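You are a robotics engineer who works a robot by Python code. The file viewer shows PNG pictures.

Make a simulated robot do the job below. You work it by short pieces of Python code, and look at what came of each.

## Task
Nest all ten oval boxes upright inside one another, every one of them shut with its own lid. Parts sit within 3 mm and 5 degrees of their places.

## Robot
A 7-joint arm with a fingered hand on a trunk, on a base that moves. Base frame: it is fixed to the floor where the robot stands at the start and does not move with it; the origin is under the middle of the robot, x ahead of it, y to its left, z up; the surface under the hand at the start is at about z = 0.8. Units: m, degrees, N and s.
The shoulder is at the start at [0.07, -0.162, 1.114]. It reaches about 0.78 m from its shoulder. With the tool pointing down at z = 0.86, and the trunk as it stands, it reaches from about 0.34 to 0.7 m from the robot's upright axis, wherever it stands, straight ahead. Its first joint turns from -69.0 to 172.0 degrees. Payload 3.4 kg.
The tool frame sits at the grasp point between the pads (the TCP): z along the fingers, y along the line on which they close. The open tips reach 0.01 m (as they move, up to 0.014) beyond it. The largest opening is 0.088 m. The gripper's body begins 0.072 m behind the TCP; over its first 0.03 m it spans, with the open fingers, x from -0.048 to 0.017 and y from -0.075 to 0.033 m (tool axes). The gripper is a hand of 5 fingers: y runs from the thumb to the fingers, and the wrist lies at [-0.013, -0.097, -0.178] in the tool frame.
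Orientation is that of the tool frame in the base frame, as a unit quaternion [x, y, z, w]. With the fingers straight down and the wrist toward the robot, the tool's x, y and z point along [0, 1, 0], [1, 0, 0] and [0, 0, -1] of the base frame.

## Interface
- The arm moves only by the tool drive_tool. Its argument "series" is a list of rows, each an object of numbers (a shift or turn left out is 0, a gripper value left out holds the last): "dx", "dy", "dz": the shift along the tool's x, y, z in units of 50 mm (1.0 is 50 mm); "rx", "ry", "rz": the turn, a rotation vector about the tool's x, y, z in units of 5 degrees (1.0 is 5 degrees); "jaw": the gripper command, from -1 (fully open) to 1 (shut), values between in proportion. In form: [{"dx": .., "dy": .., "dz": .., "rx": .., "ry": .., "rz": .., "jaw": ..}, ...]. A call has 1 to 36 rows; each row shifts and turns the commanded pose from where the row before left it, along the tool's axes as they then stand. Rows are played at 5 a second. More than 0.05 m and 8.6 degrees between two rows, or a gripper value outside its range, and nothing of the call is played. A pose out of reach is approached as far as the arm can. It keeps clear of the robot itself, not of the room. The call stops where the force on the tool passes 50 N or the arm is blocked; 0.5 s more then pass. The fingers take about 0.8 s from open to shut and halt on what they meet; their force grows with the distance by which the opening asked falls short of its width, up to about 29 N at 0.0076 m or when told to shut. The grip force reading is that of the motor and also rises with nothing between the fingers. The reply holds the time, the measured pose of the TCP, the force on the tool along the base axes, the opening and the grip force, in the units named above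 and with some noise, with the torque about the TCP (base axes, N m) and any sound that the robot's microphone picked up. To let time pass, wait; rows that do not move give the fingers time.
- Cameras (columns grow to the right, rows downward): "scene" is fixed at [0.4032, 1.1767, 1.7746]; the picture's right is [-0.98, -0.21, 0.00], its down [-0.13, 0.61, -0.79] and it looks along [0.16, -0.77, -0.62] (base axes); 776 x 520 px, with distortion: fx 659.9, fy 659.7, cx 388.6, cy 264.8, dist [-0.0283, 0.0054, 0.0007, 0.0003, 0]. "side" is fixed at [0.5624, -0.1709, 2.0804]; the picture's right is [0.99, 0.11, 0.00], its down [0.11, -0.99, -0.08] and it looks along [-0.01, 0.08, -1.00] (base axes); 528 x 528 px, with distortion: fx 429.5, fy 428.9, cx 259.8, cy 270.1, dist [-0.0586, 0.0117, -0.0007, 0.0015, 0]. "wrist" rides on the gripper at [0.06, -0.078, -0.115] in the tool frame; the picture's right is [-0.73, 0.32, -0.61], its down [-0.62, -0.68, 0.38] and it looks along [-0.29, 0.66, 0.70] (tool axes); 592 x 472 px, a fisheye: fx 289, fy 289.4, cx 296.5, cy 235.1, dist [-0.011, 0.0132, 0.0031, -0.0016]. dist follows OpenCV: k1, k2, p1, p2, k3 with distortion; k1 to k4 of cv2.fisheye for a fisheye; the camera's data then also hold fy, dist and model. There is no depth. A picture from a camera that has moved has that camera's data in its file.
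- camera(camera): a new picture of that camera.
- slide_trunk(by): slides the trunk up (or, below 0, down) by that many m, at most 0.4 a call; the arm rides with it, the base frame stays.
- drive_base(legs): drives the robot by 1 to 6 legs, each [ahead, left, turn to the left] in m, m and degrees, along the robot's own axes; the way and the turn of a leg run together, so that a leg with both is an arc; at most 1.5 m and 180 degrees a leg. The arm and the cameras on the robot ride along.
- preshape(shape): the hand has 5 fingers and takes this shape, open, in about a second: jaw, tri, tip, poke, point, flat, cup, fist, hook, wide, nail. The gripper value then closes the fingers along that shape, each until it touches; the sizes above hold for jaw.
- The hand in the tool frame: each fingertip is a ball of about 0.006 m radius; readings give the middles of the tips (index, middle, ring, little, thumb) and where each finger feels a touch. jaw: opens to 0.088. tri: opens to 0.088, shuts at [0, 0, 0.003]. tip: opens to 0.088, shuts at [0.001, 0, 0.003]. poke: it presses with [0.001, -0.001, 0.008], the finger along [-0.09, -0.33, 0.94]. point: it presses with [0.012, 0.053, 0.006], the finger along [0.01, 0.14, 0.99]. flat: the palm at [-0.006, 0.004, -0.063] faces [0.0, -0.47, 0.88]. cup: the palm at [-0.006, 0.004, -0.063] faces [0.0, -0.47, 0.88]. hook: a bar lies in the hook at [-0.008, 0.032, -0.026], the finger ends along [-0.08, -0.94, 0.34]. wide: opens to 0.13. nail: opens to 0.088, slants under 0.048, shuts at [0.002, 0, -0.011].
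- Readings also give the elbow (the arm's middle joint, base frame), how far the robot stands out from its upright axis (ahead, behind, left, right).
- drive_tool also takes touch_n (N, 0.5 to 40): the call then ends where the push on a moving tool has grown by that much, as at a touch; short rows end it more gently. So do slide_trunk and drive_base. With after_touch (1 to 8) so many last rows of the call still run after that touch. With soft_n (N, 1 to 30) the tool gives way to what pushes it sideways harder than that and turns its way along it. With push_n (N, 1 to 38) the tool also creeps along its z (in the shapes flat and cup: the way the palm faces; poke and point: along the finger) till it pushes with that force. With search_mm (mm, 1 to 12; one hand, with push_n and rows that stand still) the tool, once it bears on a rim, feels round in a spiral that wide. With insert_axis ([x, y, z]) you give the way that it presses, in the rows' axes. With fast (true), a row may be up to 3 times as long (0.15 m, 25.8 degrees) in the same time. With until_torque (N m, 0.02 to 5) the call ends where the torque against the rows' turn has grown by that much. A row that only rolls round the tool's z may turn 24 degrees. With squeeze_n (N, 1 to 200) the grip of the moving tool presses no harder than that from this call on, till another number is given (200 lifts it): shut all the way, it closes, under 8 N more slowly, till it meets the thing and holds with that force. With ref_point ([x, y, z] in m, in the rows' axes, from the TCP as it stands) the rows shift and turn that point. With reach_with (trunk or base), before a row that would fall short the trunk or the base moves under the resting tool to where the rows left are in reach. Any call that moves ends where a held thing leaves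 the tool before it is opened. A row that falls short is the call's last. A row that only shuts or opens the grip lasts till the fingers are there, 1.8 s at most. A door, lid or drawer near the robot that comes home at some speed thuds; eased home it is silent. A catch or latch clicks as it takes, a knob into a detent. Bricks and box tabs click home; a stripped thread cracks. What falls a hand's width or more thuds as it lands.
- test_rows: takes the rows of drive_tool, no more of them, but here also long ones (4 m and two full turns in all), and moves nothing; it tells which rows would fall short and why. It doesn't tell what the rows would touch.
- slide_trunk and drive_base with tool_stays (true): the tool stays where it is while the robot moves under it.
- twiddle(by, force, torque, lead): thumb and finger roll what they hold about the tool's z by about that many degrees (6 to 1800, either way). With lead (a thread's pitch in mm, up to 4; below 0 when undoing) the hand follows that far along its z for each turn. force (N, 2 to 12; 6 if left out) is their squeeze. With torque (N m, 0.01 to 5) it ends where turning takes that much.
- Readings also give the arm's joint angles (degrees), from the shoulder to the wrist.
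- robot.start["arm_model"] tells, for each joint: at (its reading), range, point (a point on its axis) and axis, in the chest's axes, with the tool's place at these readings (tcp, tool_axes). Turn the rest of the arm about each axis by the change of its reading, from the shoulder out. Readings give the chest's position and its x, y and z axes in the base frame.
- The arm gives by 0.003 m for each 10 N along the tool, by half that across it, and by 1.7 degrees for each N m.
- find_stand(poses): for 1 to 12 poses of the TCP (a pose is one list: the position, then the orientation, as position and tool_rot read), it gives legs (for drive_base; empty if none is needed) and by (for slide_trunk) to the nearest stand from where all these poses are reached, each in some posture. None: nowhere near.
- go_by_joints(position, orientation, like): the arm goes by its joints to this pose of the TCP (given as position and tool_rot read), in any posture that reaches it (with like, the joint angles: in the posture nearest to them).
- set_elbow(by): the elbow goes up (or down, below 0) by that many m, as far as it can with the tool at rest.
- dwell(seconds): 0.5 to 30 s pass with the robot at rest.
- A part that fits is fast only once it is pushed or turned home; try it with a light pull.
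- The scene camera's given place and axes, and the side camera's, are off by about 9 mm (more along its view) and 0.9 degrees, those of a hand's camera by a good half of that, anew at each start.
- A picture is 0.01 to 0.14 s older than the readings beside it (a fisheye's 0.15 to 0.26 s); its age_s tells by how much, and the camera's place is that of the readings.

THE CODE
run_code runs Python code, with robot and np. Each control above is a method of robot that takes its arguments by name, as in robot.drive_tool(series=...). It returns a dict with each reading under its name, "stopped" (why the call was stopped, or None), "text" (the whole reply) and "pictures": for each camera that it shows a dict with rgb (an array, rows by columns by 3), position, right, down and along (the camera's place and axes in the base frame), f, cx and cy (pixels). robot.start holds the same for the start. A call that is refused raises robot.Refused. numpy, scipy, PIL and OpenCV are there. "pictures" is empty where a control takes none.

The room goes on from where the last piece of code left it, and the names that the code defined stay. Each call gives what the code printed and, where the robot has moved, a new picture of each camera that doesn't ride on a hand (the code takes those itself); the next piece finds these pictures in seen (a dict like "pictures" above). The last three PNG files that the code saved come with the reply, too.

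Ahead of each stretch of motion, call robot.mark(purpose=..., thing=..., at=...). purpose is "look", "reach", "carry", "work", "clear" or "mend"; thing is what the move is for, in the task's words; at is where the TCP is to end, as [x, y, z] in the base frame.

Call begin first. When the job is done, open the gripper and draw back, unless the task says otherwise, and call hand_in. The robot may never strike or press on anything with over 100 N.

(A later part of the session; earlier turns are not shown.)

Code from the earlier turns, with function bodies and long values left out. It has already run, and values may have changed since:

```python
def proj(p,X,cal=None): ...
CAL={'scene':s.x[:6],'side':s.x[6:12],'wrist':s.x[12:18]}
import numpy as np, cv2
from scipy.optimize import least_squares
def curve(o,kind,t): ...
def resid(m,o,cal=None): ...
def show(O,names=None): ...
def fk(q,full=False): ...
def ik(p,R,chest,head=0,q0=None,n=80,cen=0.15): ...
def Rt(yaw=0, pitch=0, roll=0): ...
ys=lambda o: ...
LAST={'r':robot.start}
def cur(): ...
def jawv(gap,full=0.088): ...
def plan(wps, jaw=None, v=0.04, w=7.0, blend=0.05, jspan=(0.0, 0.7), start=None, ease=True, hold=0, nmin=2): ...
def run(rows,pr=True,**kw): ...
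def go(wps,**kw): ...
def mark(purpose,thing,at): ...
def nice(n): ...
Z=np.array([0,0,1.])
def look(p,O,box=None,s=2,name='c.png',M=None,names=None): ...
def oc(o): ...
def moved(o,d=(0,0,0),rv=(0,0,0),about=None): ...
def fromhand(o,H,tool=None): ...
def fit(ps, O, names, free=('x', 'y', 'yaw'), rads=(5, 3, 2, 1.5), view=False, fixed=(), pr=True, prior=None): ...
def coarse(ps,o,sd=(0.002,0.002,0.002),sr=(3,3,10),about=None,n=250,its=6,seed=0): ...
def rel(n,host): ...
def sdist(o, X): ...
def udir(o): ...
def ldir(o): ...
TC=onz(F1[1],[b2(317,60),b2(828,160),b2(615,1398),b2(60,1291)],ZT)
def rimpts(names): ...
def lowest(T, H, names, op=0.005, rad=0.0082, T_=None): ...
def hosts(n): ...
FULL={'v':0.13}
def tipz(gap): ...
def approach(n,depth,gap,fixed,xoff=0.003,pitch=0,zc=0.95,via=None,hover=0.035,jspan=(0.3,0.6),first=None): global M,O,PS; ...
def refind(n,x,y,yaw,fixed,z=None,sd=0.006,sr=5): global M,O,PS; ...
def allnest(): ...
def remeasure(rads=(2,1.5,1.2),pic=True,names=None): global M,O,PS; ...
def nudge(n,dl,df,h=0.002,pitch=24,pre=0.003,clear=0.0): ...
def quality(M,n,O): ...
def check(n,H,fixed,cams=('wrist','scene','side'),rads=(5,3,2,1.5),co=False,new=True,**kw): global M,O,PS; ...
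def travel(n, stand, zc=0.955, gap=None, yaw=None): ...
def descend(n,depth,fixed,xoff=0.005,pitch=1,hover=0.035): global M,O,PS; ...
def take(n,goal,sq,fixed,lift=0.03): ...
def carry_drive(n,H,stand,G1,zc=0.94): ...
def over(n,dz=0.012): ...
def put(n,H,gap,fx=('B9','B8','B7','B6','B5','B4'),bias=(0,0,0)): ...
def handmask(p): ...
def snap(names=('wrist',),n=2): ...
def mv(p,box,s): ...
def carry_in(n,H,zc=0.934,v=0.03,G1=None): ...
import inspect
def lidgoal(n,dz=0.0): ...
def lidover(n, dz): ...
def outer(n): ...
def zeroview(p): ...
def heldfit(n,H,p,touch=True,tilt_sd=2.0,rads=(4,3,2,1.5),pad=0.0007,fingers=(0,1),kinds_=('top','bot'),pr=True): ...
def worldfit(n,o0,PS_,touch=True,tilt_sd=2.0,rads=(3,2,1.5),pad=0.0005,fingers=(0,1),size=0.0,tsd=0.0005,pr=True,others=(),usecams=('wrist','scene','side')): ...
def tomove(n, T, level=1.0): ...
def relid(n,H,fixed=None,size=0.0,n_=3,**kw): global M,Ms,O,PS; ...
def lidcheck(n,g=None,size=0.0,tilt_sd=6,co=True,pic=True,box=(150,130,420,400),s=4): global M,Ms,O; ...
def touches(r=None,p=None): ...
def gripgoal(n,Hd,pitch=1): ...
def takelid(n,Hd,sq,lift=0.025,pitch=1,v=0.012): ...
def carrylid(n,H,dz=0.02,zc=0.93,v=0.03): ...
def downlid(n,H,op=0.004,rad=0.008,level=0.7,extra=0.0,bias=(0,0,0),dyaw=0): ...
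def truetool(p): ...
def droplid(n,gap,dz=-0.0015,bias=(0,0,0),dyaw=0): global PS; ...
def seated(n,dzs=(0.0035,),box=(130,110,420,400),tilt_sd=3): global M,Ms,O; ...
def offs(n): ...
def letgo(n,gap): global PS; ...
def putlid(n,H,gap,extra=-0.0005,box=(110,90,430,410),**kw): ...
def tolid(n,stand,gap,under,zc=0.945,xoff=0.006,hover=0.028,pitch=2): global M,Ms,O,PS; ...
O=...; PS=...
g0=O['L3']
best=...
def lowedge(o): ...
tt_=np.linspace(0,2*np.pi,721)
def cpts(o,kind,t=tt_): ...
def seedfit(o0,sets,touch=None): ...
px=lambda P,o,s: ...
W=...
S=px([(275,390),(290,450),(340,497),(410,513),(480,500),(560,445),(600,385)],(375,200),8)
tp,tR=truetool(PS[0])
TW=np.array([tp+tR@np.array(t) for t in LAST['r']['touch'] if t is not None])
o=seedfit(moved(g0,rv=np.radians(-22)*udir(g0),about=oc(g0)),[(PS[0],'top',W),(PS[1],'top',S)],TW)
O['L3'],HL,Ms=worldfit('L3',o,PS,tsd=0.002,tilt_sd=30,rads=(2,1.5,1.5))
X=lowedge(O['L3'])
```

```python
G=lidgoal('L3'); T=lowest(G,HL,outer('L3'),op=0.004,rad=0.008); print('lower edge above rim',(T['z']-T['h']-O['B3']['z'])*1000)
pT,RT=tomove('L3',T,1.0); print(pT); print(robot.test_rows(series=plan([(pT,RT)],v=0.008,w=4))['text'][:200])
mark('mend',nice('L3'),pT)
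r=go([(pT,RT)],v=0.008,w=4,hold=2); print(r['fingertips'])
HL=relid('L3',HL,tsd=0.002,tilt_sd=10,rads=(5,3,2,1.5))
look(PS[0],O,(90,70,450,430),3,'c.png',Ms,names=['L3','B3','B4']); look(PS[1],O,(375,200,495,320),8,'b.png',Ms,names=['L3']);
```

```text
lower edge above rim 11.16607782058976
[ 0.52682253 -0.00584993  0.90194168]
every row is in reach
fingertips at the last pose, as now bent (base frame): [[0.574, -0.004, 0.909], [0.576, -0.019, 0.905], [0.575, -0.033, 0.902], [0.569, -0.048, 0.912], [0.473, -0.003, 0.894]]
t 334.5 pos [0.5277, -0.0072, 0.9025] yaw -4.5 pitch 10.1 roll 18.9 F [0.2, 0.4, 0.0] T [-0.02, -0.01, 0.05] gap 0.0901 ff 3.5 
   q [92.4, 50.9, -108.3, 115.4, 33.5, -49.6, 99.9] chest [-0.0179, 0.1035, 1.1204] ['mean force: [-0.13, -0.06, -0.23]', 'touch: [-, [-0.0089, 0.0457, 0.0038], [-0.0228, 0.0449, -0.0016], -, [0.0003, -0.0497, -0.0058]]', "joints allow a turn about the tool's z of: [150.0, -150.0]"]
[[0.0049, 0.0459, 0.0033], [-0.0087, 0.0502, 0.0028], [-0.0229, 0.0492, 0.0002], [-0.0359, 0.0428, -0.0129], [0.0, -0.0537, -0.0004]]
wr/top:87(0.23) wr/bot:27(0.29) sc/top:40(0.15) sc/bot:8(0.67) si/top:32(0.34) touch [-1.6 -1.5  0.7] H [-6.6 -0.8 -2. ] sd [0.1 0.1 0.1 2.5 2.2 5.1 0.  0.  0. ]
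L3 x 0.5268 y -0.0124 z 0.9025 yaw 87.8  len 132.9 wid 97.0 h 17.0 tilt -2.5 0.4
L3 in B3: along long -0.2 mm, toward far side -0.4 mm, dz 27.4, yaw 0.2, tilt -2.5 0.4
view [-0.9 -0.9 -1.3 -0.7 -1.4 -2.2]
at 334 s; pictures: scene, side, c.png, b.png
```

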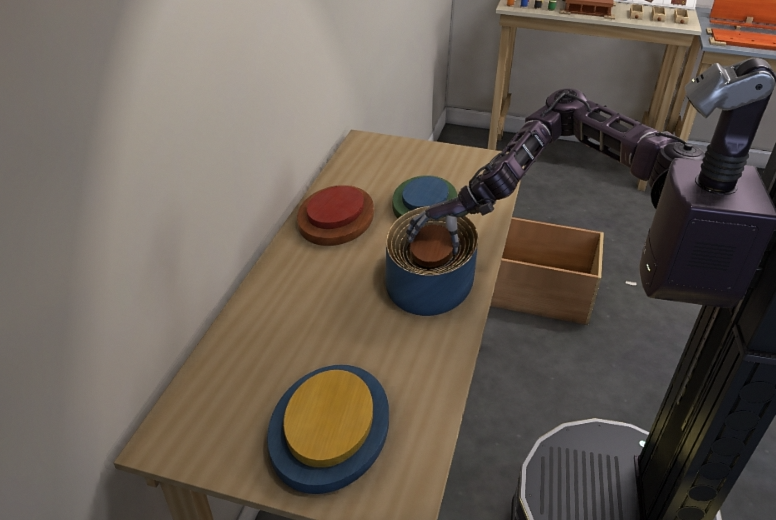

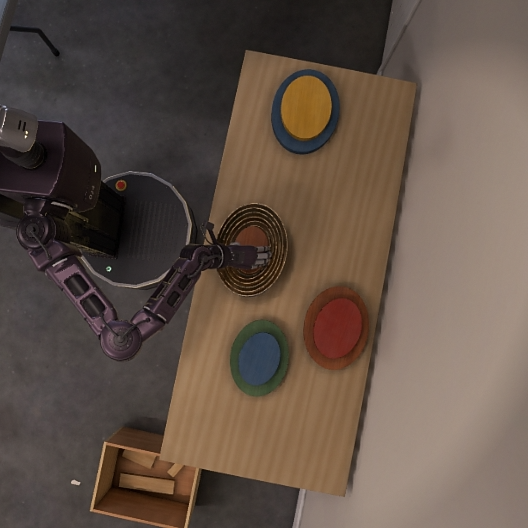

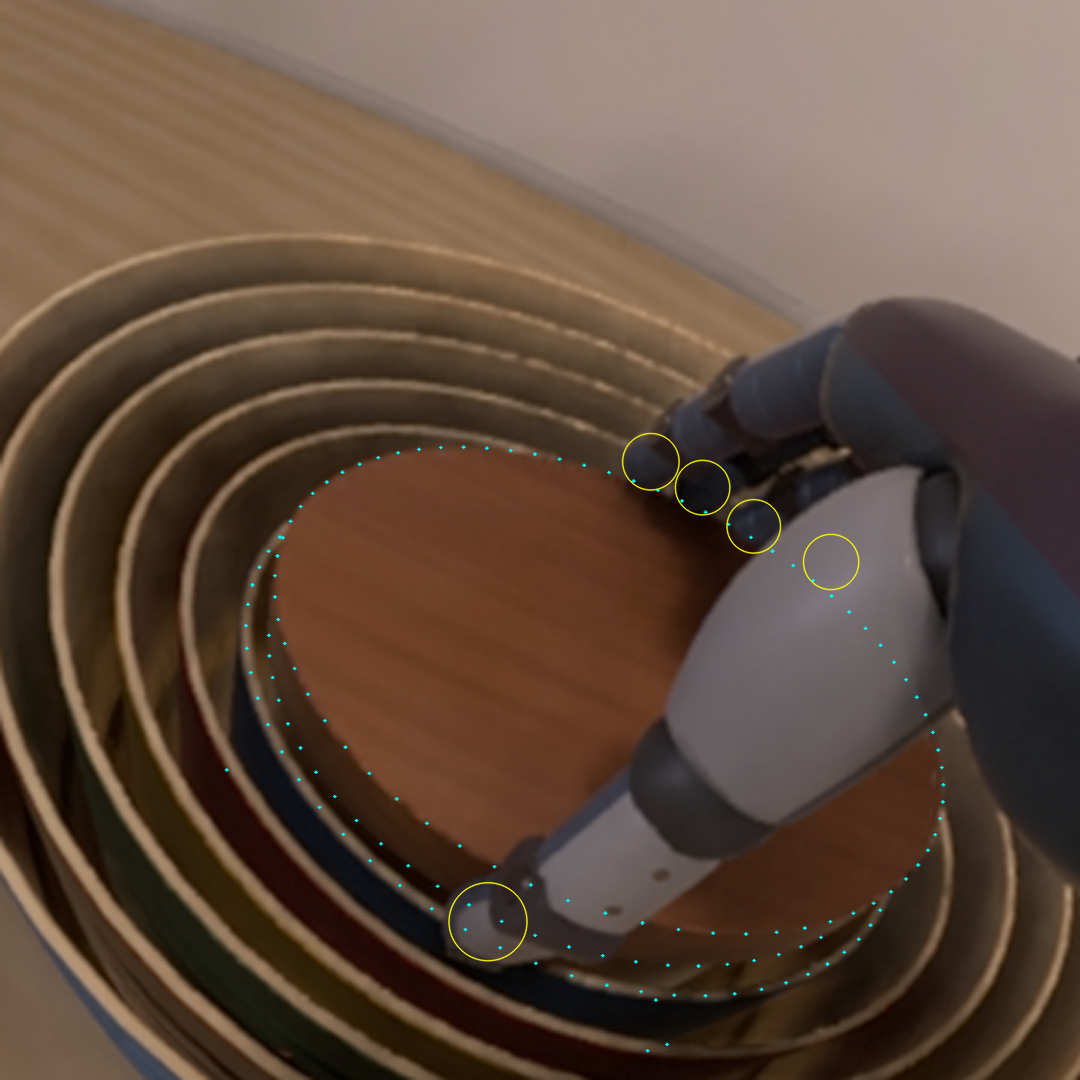

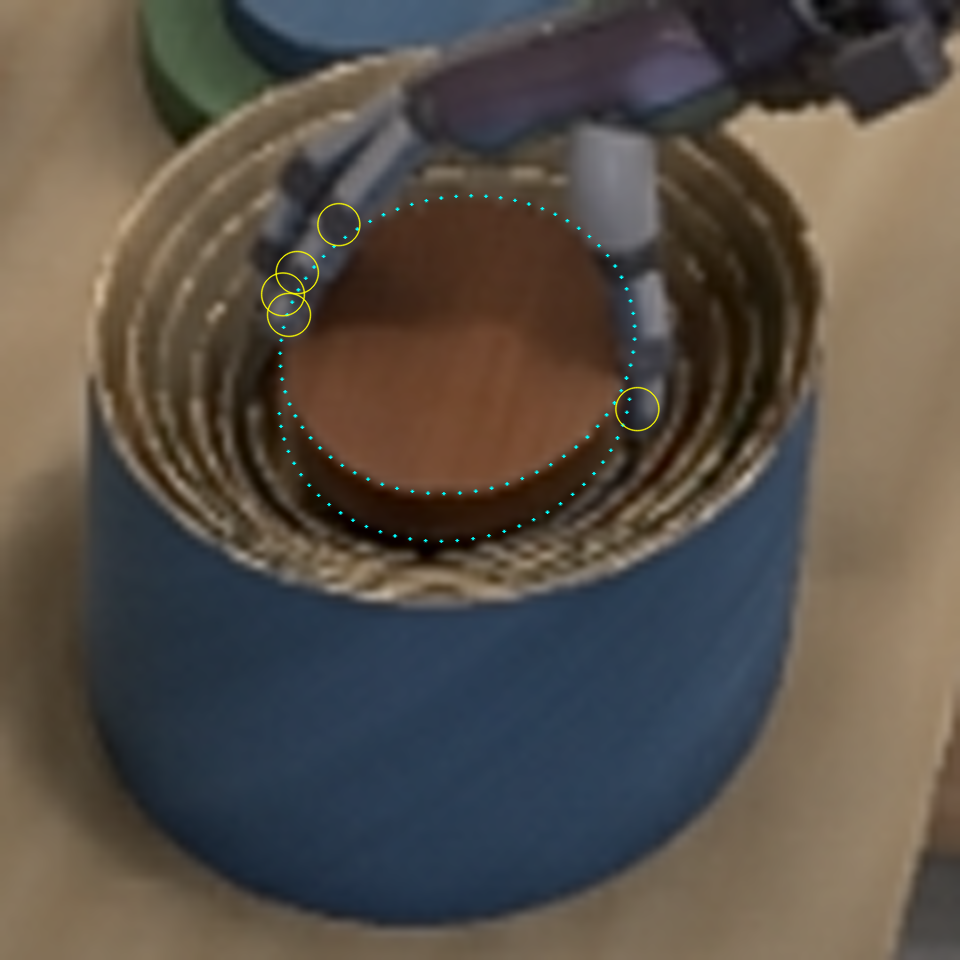

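```python
mark('clear',nice('L3'),cur()[0]); r=run([{'jaw':jawv(0.100,FULL['v'])}]+[{'dx':0.}]*3,squeeze_n=2); PS=snap(('wrist','scene','side'),3)
O['L3'].update(a=0.0662,b=0.0485,h=0.0166)
seated('L3',box=(110,110,430,430))
```

```text
t 336.1 pos [0.5277, -0.0073, 0.9025] yaw -4.5 pitch 10.1 roll 18.9 F [-1.1, -0.8, -0.2] T [-0.03, -0.01, 0.01] gap 0.0946 ff 0.0 
   q [92.4, 50.8, -108.3, 115.4, 33.5, -49.6, 99.9] chest [-0.0179, 0.1035, 1.1204] ['mean force: [0.23, 0.04, 0.08]', "joints allow a turn about the tool's z of: [150.0, -150.0]"]
B4 in B5: along long -0.9 mm, toward far side 1.6 mm, dz -6.3, yaw 3.4, tilt 0.0 0.0
B5 in B6: along long 1.1 mm, toward far side 0.9 mm, dz -6.3, yaw -2.5, tilt 0.0 0.0
wr/top:89(0.21) wr/bot:3(0.85) sc/top:42(0.22) si/top:23(0.44) touch  H [-13.5  -4.4  20.4] sd [0.1 0.1 0.2 3.6 3.  6.5 0.  0.  0. ]
L3 x 0.5275 y -0.0119 z 0.8787 yaw 89.8  len 132.4 wid 97.0 h 16.6 tilt 0.5 -0.5
L3 in B3: along long 0.4 mm, toward far side 0.2 mm, dz 3.6, yaw 2.3, tilt 0.5 -0.5
L3 in B4: along long 0.7 mm, toward far side -0.7 mm, dz -2.7, yaw 6.2, tilt 0.5 -0.5
at 336 s; pictures: scene, side, c.png, b.png
```

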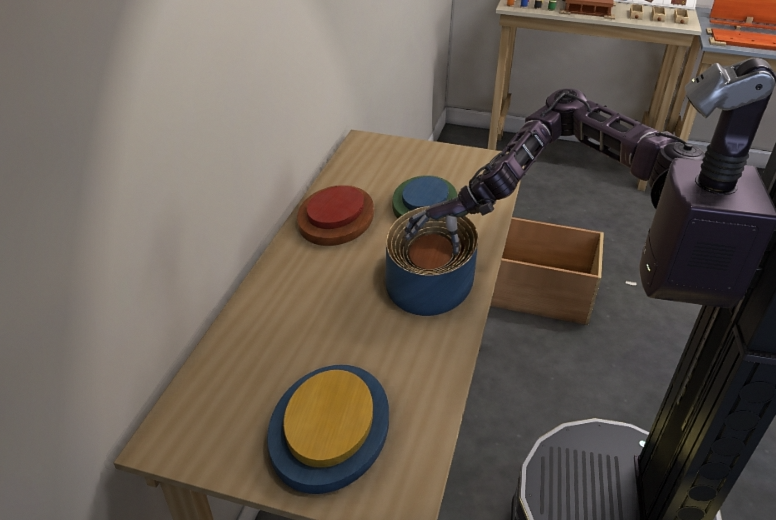

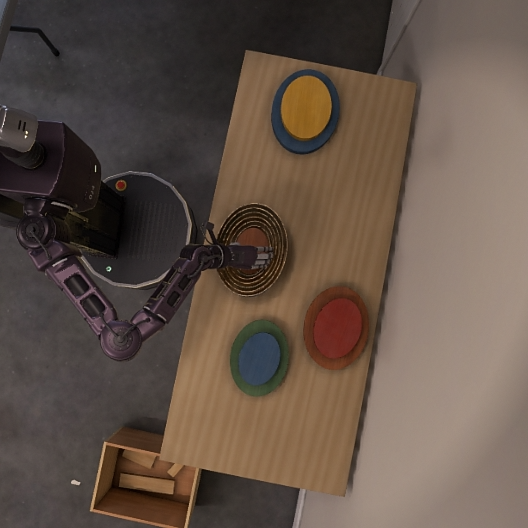

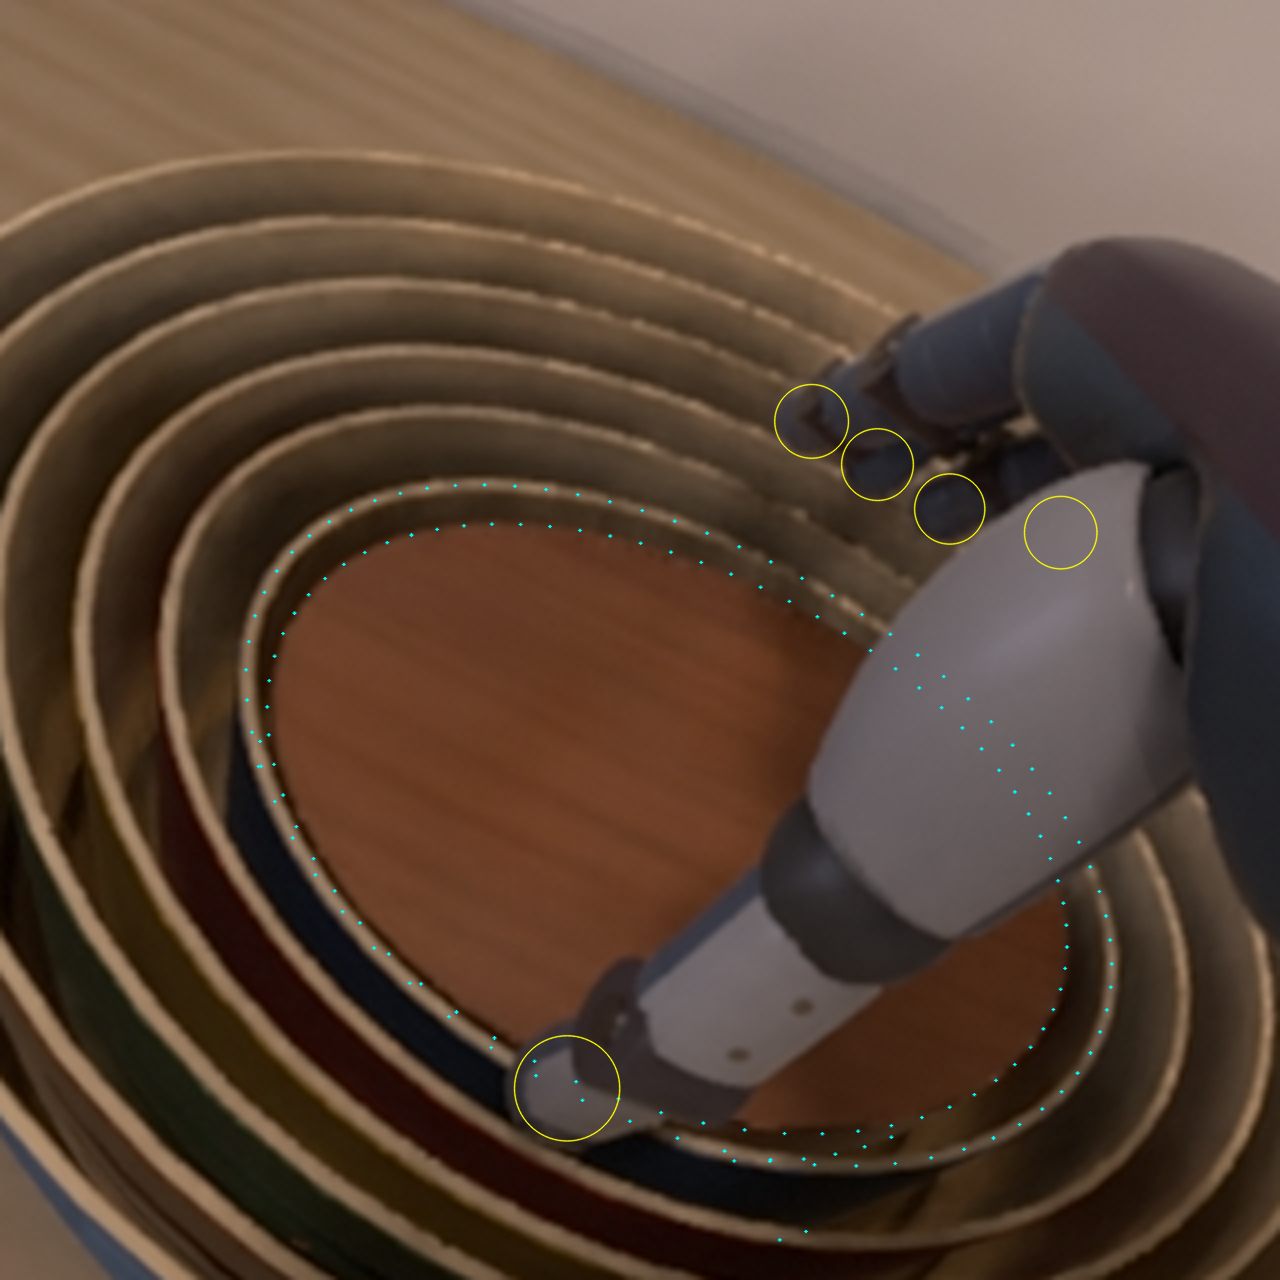

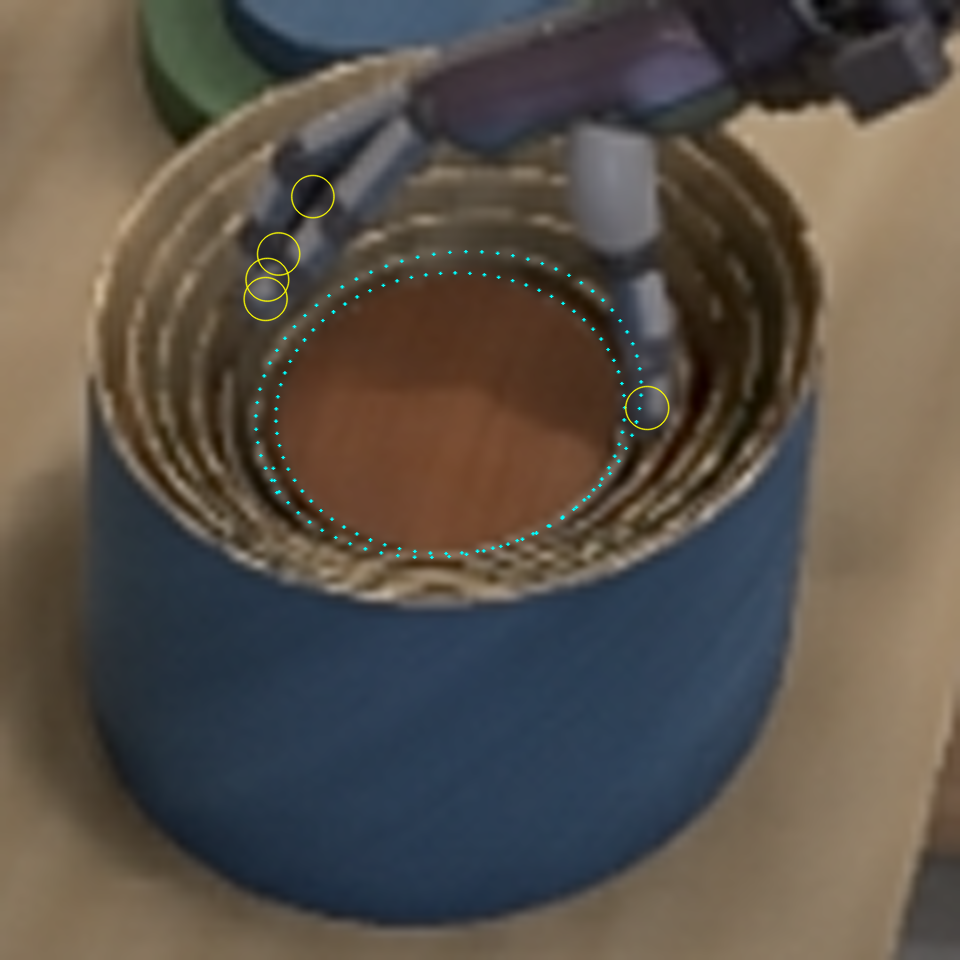

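```python
O['L3'].update(tx=0.,ty=0.)
import pickle
def save(): pickle.dump(dict(O=O,CAL=CAL),open('state.pkl','wb'))
save()
p,R=cur(); o=O['L4']; Rg=Rt(ys(o),2); tgt=oc(o)+ldir(o)*0.006-udir(o)*0.001+0.015*Z
Rm=Rt(-6,5,10)
wp=[(np.r_[p[:2],0.935],Rm),(np.r_[0.56,-0.19,0.937],Rg),(np.r_[tgt[:2],0.895],Rg),(tgt,Rg)]
t=robot.test_rows(series=plan(wp,v=0.04))['text']; print(t[:200])
if t.startswith('every row'):
    mark('reach',nice('L4'),tgt-0.03*Z)
    r=go(wp,jaw=-1,jspan=(0.3,0.7),v=[0.025,0.042,0.04,0.022],blend=0.03,hold=3); print(r['fingertips'])
    PS=snap(('wrist','scene','side'),3)
    O,M=fit(PS,O,['L4','L7'],view=True)
    o,H_,Ms=worldfit('L4',O['L4'],PS,touch=False,tilt_sd=0.1,fingers=(),size=0.001,others=['L7'])
    print(truetool(PS[0])[0]-cur()[0])
    look(PS[0],O,None,2,'c.png',M,names=['L4','L7']); look(PS[1],O,(370,130,490,250),8,'b.png',None,names=['L4']);
print(robot.start['arm_model'])
```

```text
every row is in reach
fingertips at the last pose, as now bent (base frame): [[0.64, -0.317, 0.857], [0.64, -0.331, 0.858], [0.637, -0.345, 0.861], [0.63, -0.357, 0.877], [0.532, -0.3, 0.856]]
t 339.2 pos [0.5873, -0.3091, 0.8547] yaw -11.4 pitch 2.3 roll 0.2 F [0.3, 0.2, 0.1] T [-0.06, 0.02, -0.01] gap 0.1295 ff 0.0 
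   q [94.6, 58.7, -115.8, 69.3, 78.4, -34.8, 34.0] chest [-0.0192, 0.1019, 1.1105] ['mean force: [-0.27, -0.39, -0.2]', "joints allow a turn about the tool's z of: [90.0, 0.0]"]
[[0.0056, 0.0708, -0.0118], [-0.0088, 0.0714, -0.0113], [-0.0233, 0.0715, -0.0138], [-0.0373, 0.067, -0.0322], [0.0, -0.0707, -0.013]]
wr/L4/top:91(0.13) wr/L4/bot:42(0.18) wr/L7/top:98(0.07) wr/L7/bot:7(0.06) sc/L4/top:14(0.18) sc/L7/top:24(0.14) sc/L7/bot:3(0.13) si/L4/top:14(0.10) si/L7/top:39(0.10)
L4 x 0.5859 y -0.3183 z 0.8405 yaw 77.8  len 155.6 wid 116.0 h 18.0 tilt 0.0 0.0
L7 x 0.5862 y -0.3184 z 0.8213 yaw 87.0  len 225.3 wid 172.0 h 21.5 tilt 0.0 0.0
view [array([ 0.1, -1.1, -1.2,  0.6, -1.5,  0.4])]
wr/top:91(0.10) wr/bot:42(0.07) sc/top:39(0.19) si/top:30(0.07) touch  H [-9.3 -1.1 16. ] sd [0.1 0.1 0.2 1.6 1.7 3.5 0.1 0.1 0.3]
L4 x 0.5858 y -0.3181 z 0.8406 yaw 77.8  len 155.3 wid 115.9 h 17.4 tilt -0.0 0.0
[ 8.13185031e-04 -1.31642027e-05  1.96466874e-03]
{'at': [128.17, 18.34, -100.89, 125.68, 84.68, -80.79, 107.75], 'range': [[-66.0, 170.0], [-23.0, 147.0], [-147.0, 147.0], [2.0, 144.0], [-164.0, 164.0], [-81.0, 81.0], [-172.0, 172.0]], 'point': [[0.0693, -0.094, 0.0001], [0.0693, -0.1606, 0.0002], [0.1384, -0.1897, 0.0546], [0.31, -0.2311, 0.1828], [0.3213, -0.1443, 0.1713], [0.2959, 0.0227, 0.1165], [0.3291, 0.0227, 0.0726]], 'axis': [[0.0, -1.0, 0.001], [0.6184, -0.0007, -0.7858], [0.7459, -0.3141, 0.5873], [-0.5605, 0.1802, 0.8083], [-0.1429, 0.9403, -0.3087], [0.7602, 0.3041, 0.5742], [0.6027, -0.0001, -0.7979]], 'slides': [False, False, False, False, False, False, False], 'tcp': [0.393, 0.0353, -0.0612], 'tool_axes': [[0.0007, 1.0, 0.0004], [1.0, -0.0007, 0.0011], [0.0011, 0.0004, -1.0]]}
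at 339 s; pictures: scene, side, c.png, b.png
```

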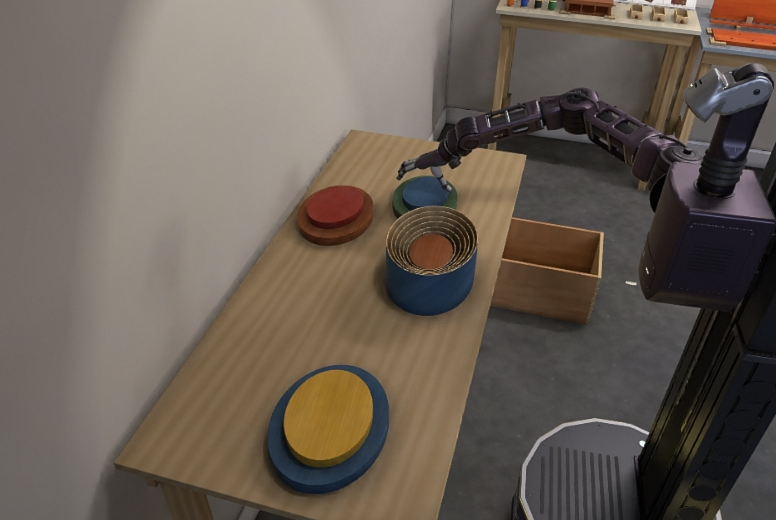

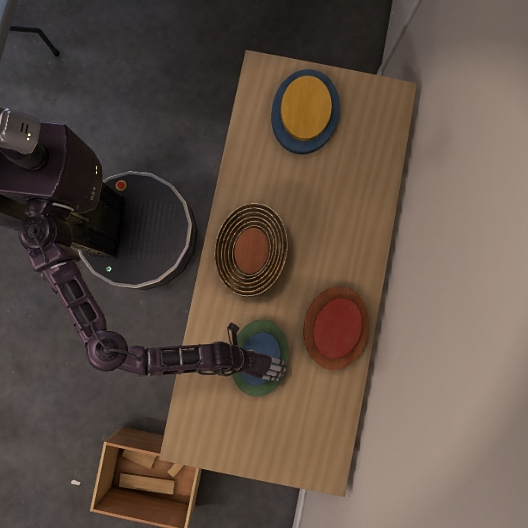

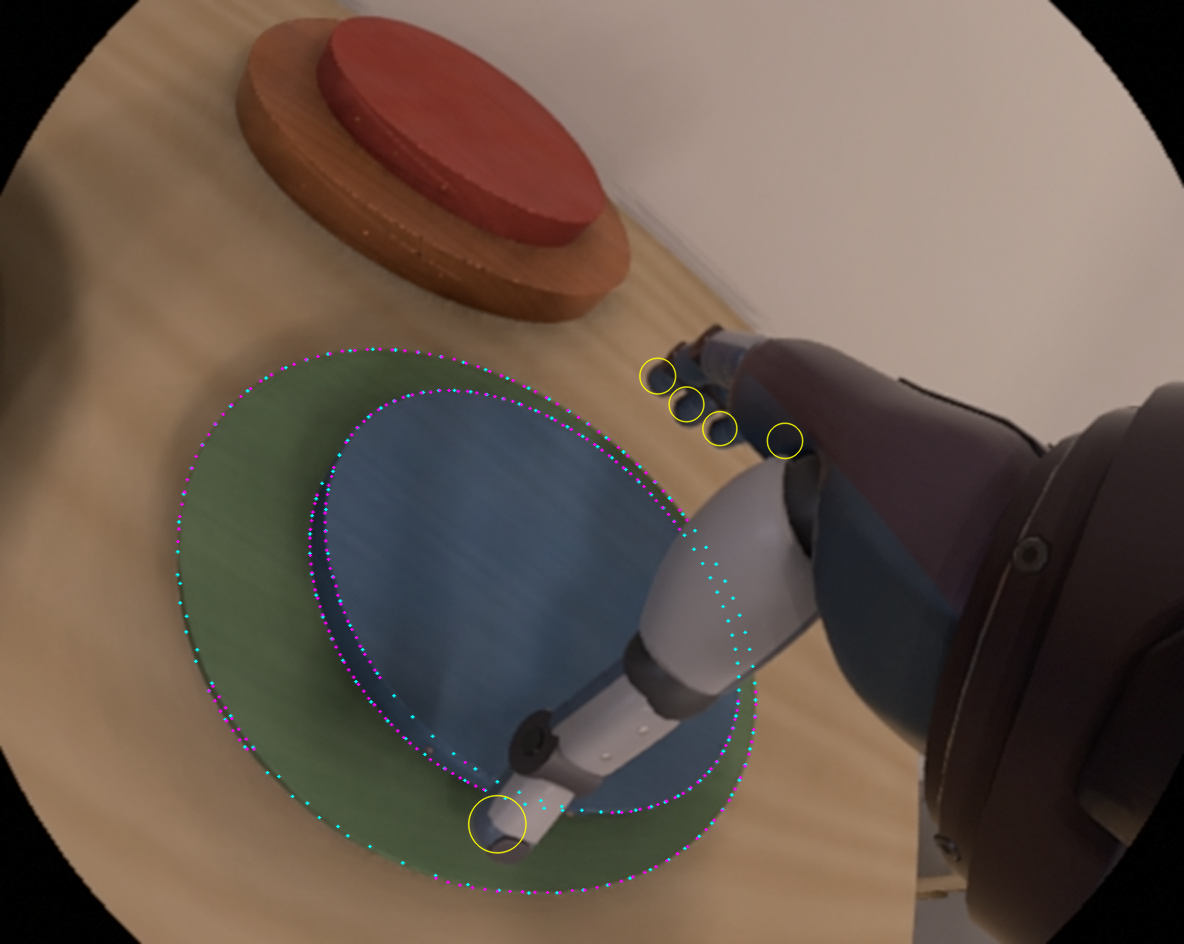

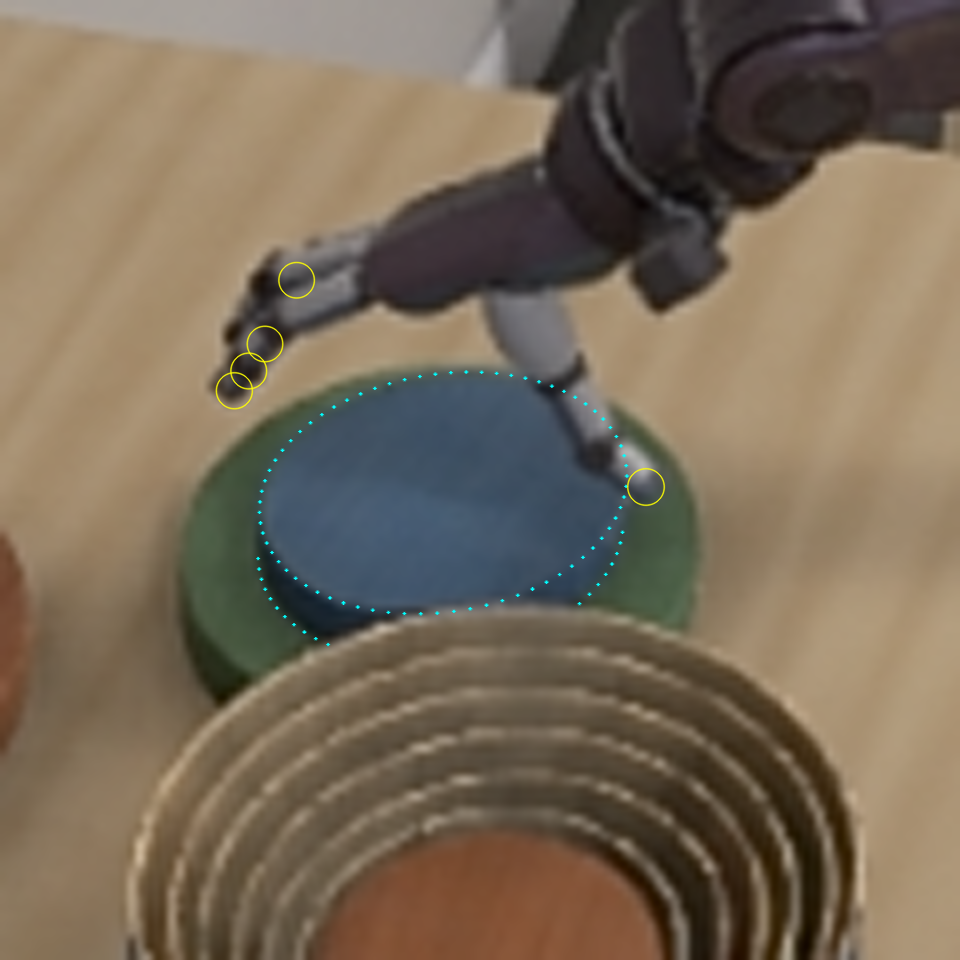

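```python
O['L4']=dict(o,h=0.018,tx=0.,ty=0.)
HL=takelid('L4',(-0.007,0.0,-0.015),12,pitch=1.5)
r=LAST['r']
if sum(t is not None for t in r.get('touch',[]))>=3:
    p,R=cur(); mark('carry',nice('L4'),p+0.018*Z)
    r=go([(p+0.018*Z,R)],v=0.012,hold=2); print(r['fingertips'])
    PS=snap(('wrist','scene','side'),2)
    O,M=fit(PS,dict(O,L4=fromhand(O['L4'],HL)),['L7'],view=True,pr=False)
    O['L4'],HL,Ms=worldfit('L4',fromhand(O['L4'],HL,truetool(PS[0])),PS,tsd=0.002,tilt_sd=8,rads=(6,4,3,2,1.5))
    look(PS[0],O,None,2,'c.png',Ms,names=['L4']); look(PS[1],O,(370,130,490,250),8,'b.png',None,names=['L4']);
```

```text
t 340.3 pos [0.5873, -0.3123, 0.8282] yaw -12.6 pitch 1.4 roll -0.5 F [-1.3, 0.5, 3.6] T [0.01, 0.18, 0.04] gap 0.1295 ff 0.1 
   q [90.4, 56.6, -115.7, 65.8, 77.9, -32.7, 35.0] chest [-0.0194, 0.1032, 1.112] ['touch: [-, -, -, -, [0.0008, -0.0573, -0.0156]]', "joints allow a turn about the tool's z of: [80.0, 0.0]"]
t 341.8 pos [0.5866, -0.312, 0.8285] yaw -12.5 pitch 1.0 roll -0.4 F [1.1, 0.0, 5.9] T [0.1, 0.32, -0.03] gap 0.1157 ff 9.3 
   q [90.5, 56.5, -115.6, 65.6, 78.5, -33.0, 34.5] chest [-0.0195, 0.1032, 1.1119] ['mean force: [-0.49, 0.16, 4.36]', 'touch: [[0.0058, 0.0569, -0.013], [-0.0087, 0.0577, -0.0036], [-0.0246, 0.0552, -0.012], -, [0.0, -0.0565, -0.0138]]', "joints allow a turn about the tool's z of: [80.0, 0.0]"]
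[[0.0045, 0.0624, -0.0063], [-0.0097, 0.0623, -0.004], [-0.0237, 0.0608, -0.0049], [-0.0361, 0.0534, -0.0205], [0.0009, -0.0664, -0.0091]]
t 343.3 pos [0.5868, -0.3116, 0.8478] yaw -12.5 pitch 1.1 roll -0.3 F [-1.1, -0.9, 8.8] T [0.05, 0.19, 0.0] gap 0.0914 ff 10.0 
   q [92.2, 57.5, -115.2, 67.0, 78.7, -34.6, 34.1] chest [-0.0217, 0.1028, 1.1163] ['mean force: [-0.83, 0.18, 4.34]', 'touch: [[0.0045, 0.0465, 0.007], [-0.0091, 0.0497, 0.0074], -, -, [0.0031, -0.0568, 0.005]]', "joints allow a turn about the tool's z of: [90.0, 0.0]"]
[[0.0048, 0.0466, 0.0018], [-0.0089, 0.0503, 0.0018], [-0.0228, 0.0563, -0.0046], [-0.0353, 0.0463, -0.0156], [-0.0003, -0.0526, -0.0013]]
wr/top:8(0.22) wr/bot:5(1.04) sc/top:6(0.44) sc/bot:26(0.46) si/top:22(0.34) touch [-6.4 -3.9 -4.8] H [ -7.5  -4.  -10.2] sd [ 0.2  0.1  0.4  6.6 10.9 10.8  0.   0.   0. ]
L4 x 0.5807 y -0.3177 z 0.8570 yaw 77.1  len 155.3 wid 115.9 h 18.0 tilt 3.0 -3.3
at 343 s; pictures: scene, side, c.png, b.png
```

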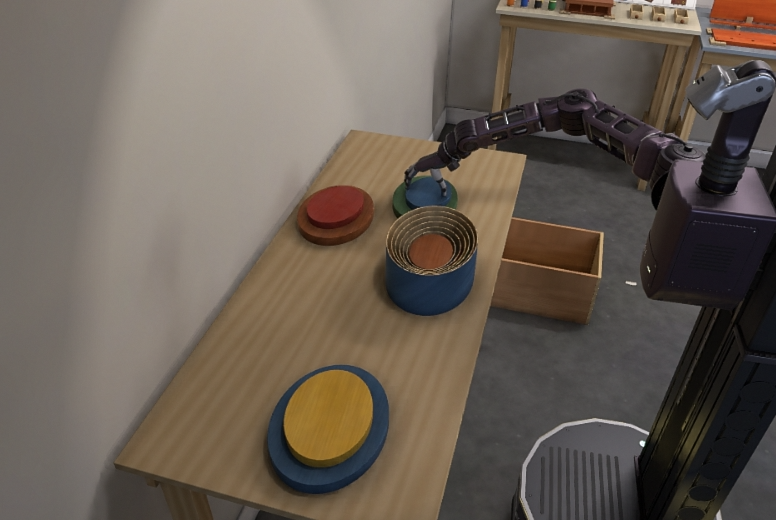

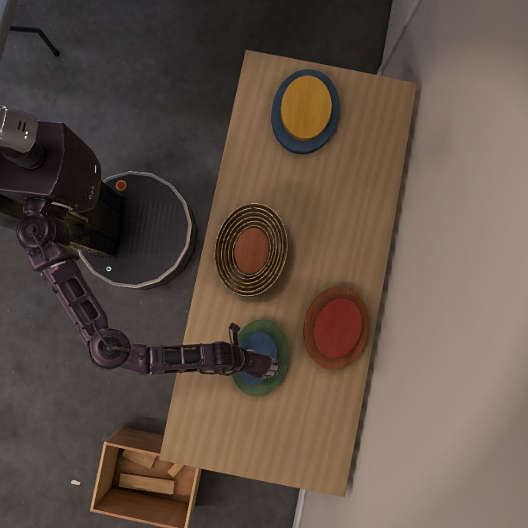

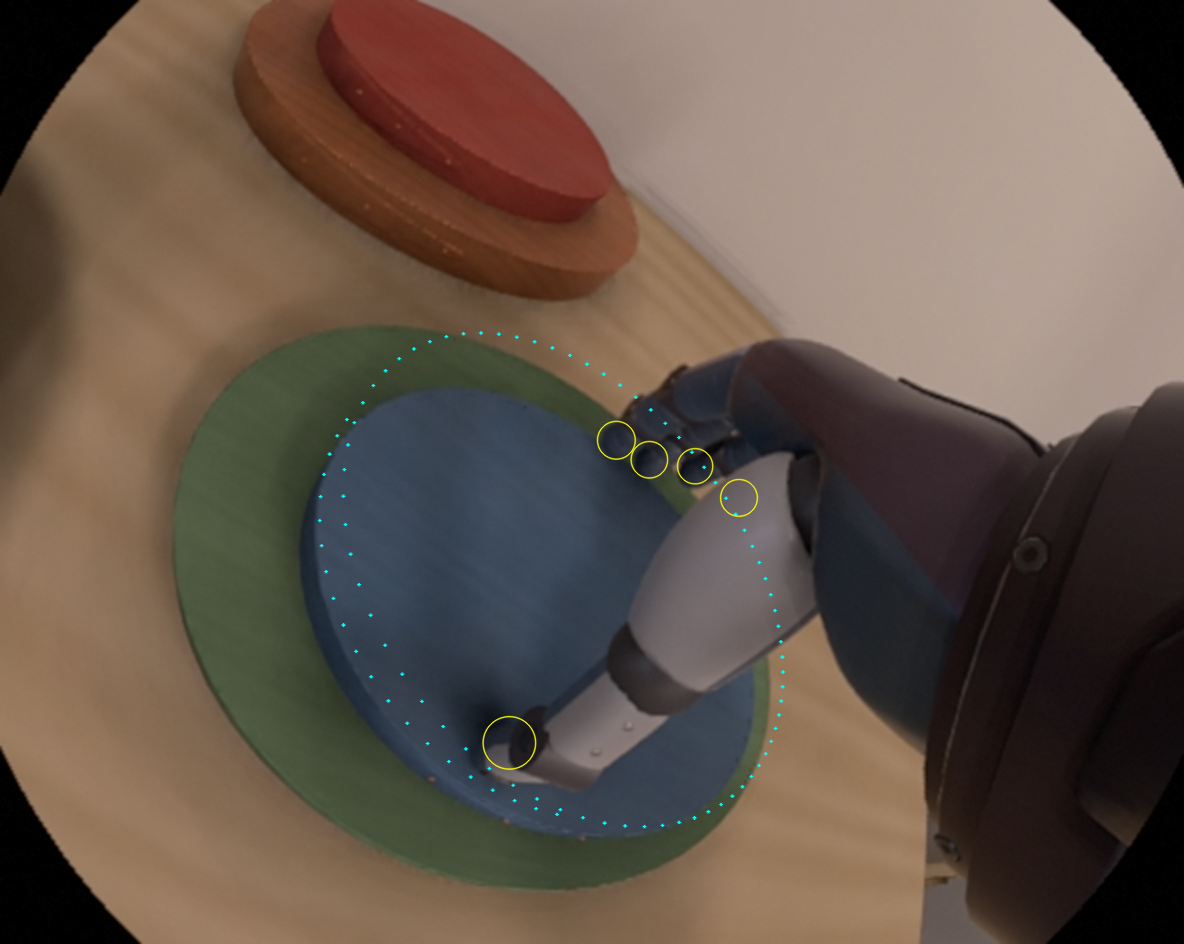

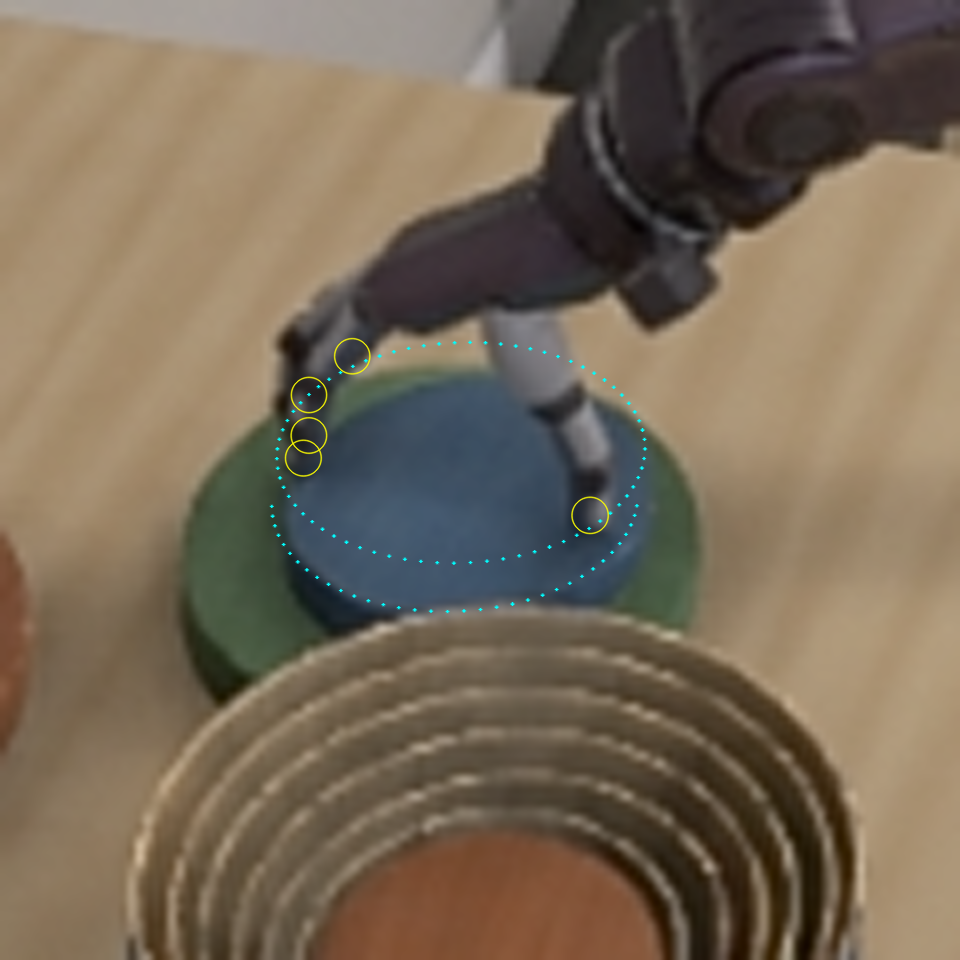

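```python
g=dict(O['L4'],x=0.579,y=-0.317,z=0.8405,tx=0.,ty=0.,yaw=np.radians(78))
b=coarse(PS,g,sd=(.004,.004,0),sr=(0,0,4)); g.update(x=b['x'],y=b['y'],yaw=b['yaw']); O['L4']=g
O,M=fit(PS,O,['L4','L7'],view=True); look(PS[0],O,None,2,'c.png',M,names=['L4','L7'])
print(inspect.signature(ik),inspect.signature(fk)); print(TC)
print(np.round(Rt(0,77),2)); print(np.round(Rt(0,1,19),2))
q0=np.array(LAST['r']['joint angles'])
def iks(p,R,base,cz=1.114,head=0,seeds=None):
    out=[]
    for s in (seeds or [q0,[40,20,-40,80,0,0,0],[30,30,-60,90,60,30,0],[30,30,-60,90,-60,-30,120],[60,40,-90,80,150,-30,-60]]):
        q,e,m,P=ik(np.array(p),R,np.r_[base,cz],head,np.array(s,float)); out.append((np.round(q),round(float(e),4),round(float(m))))
    return out
for base in [(-0.25,0.0),(-0.25,-0.12)]:
    for nm,p,R in [('pick-.3',(0.33,-0.30,0.83),Rt(-5,77)),('pick-.54',(0.31,-0.54,0.83),Rt(-5,77)),('nest',(0.475,-0.013,0.935),Rt(-6,50))]:
        print(base,nm); [print('   ',x) for x in iks(p,R,base)]
```

```text
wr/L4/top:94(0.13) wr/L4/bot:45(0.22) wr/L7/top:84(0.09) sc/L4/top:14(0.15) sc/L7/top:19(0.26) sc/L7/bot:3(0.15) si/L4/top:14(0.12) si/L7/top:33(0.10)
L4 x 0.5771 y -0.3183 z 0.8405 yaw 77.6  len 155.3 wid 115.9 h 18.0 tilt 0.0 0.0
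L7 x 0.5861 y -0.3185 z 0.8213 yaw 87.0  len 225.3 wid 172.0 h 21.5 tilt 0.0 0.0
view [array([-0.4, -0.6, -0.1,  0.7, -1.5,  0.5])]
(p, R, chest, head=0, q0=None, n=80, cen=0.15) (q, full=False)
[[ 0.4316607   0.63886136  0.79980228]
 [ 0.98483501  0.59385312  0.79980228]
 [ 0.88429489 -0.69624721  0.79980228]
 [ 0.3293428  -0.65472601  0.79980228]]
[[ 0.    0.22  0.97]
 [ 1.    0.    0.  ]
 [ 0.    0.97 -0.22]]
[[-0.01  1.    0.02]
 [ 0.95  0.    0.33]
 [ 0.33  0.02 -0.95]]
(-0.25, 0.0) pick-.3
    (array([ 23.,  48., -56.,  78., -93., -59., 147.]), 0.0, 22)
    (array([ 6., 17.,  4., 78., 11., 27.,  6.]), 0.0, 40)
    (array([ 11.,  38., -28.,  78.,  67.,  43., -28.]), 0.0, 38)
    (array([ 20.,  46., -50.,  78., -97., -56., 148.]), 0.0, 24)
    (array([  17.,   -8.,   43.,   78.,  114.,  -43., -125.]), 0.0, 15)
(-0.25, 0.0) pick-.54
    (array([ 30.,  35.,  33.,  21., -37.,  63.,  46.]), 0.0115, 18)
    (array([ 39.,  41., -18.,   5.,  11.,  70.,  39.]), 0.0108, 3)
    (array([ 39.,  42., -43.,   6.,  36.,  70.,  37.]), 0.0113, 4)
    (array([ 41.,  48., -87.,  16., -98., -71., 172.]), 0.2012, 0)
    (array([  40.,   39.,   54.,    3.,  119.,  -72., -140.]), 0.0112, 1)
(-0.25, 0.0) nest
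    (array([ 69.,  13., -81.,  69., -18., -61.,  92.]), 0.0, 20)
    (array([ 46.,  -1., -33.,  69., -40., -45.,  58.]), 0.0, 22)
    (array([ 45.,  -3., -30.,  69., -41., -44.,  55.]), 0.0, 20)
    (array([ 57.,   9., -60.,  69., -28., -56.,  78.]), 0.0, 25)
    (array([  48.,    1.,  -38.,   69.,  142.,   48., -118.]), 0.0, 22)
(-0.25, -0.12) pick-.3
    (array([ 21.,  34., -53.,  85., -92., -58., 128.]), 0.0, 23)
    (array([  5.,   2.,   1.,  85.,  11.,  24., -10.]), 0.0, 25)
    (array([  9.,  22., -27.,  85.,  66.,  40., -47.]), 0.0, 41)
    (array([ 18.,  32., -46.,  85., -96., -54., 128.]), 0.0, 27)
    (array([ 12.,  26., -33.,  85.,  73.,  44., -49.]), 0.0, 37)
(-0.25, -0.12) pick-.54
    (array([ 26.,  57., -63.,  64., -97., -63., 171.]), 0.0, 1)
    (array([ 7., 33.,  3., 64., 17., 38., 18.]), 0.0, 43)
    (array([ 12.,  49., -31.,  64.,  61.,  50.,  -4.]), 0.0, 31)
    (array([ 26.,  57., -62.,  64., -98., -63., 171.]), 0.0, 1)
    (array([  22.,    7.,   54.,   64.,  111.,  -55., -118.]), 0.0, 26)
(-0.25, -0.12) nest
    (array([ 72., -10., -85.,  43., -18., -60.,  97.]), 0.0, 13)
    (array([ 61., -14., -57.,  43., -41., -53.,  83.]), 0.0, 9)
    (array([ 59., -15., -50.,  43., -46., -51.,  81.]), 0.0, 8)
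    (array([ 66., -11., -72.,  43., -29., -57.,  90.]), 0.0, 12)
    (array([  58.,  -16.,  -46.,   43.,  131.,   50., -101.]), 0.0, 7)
at 343 s; pictures: c.png
```

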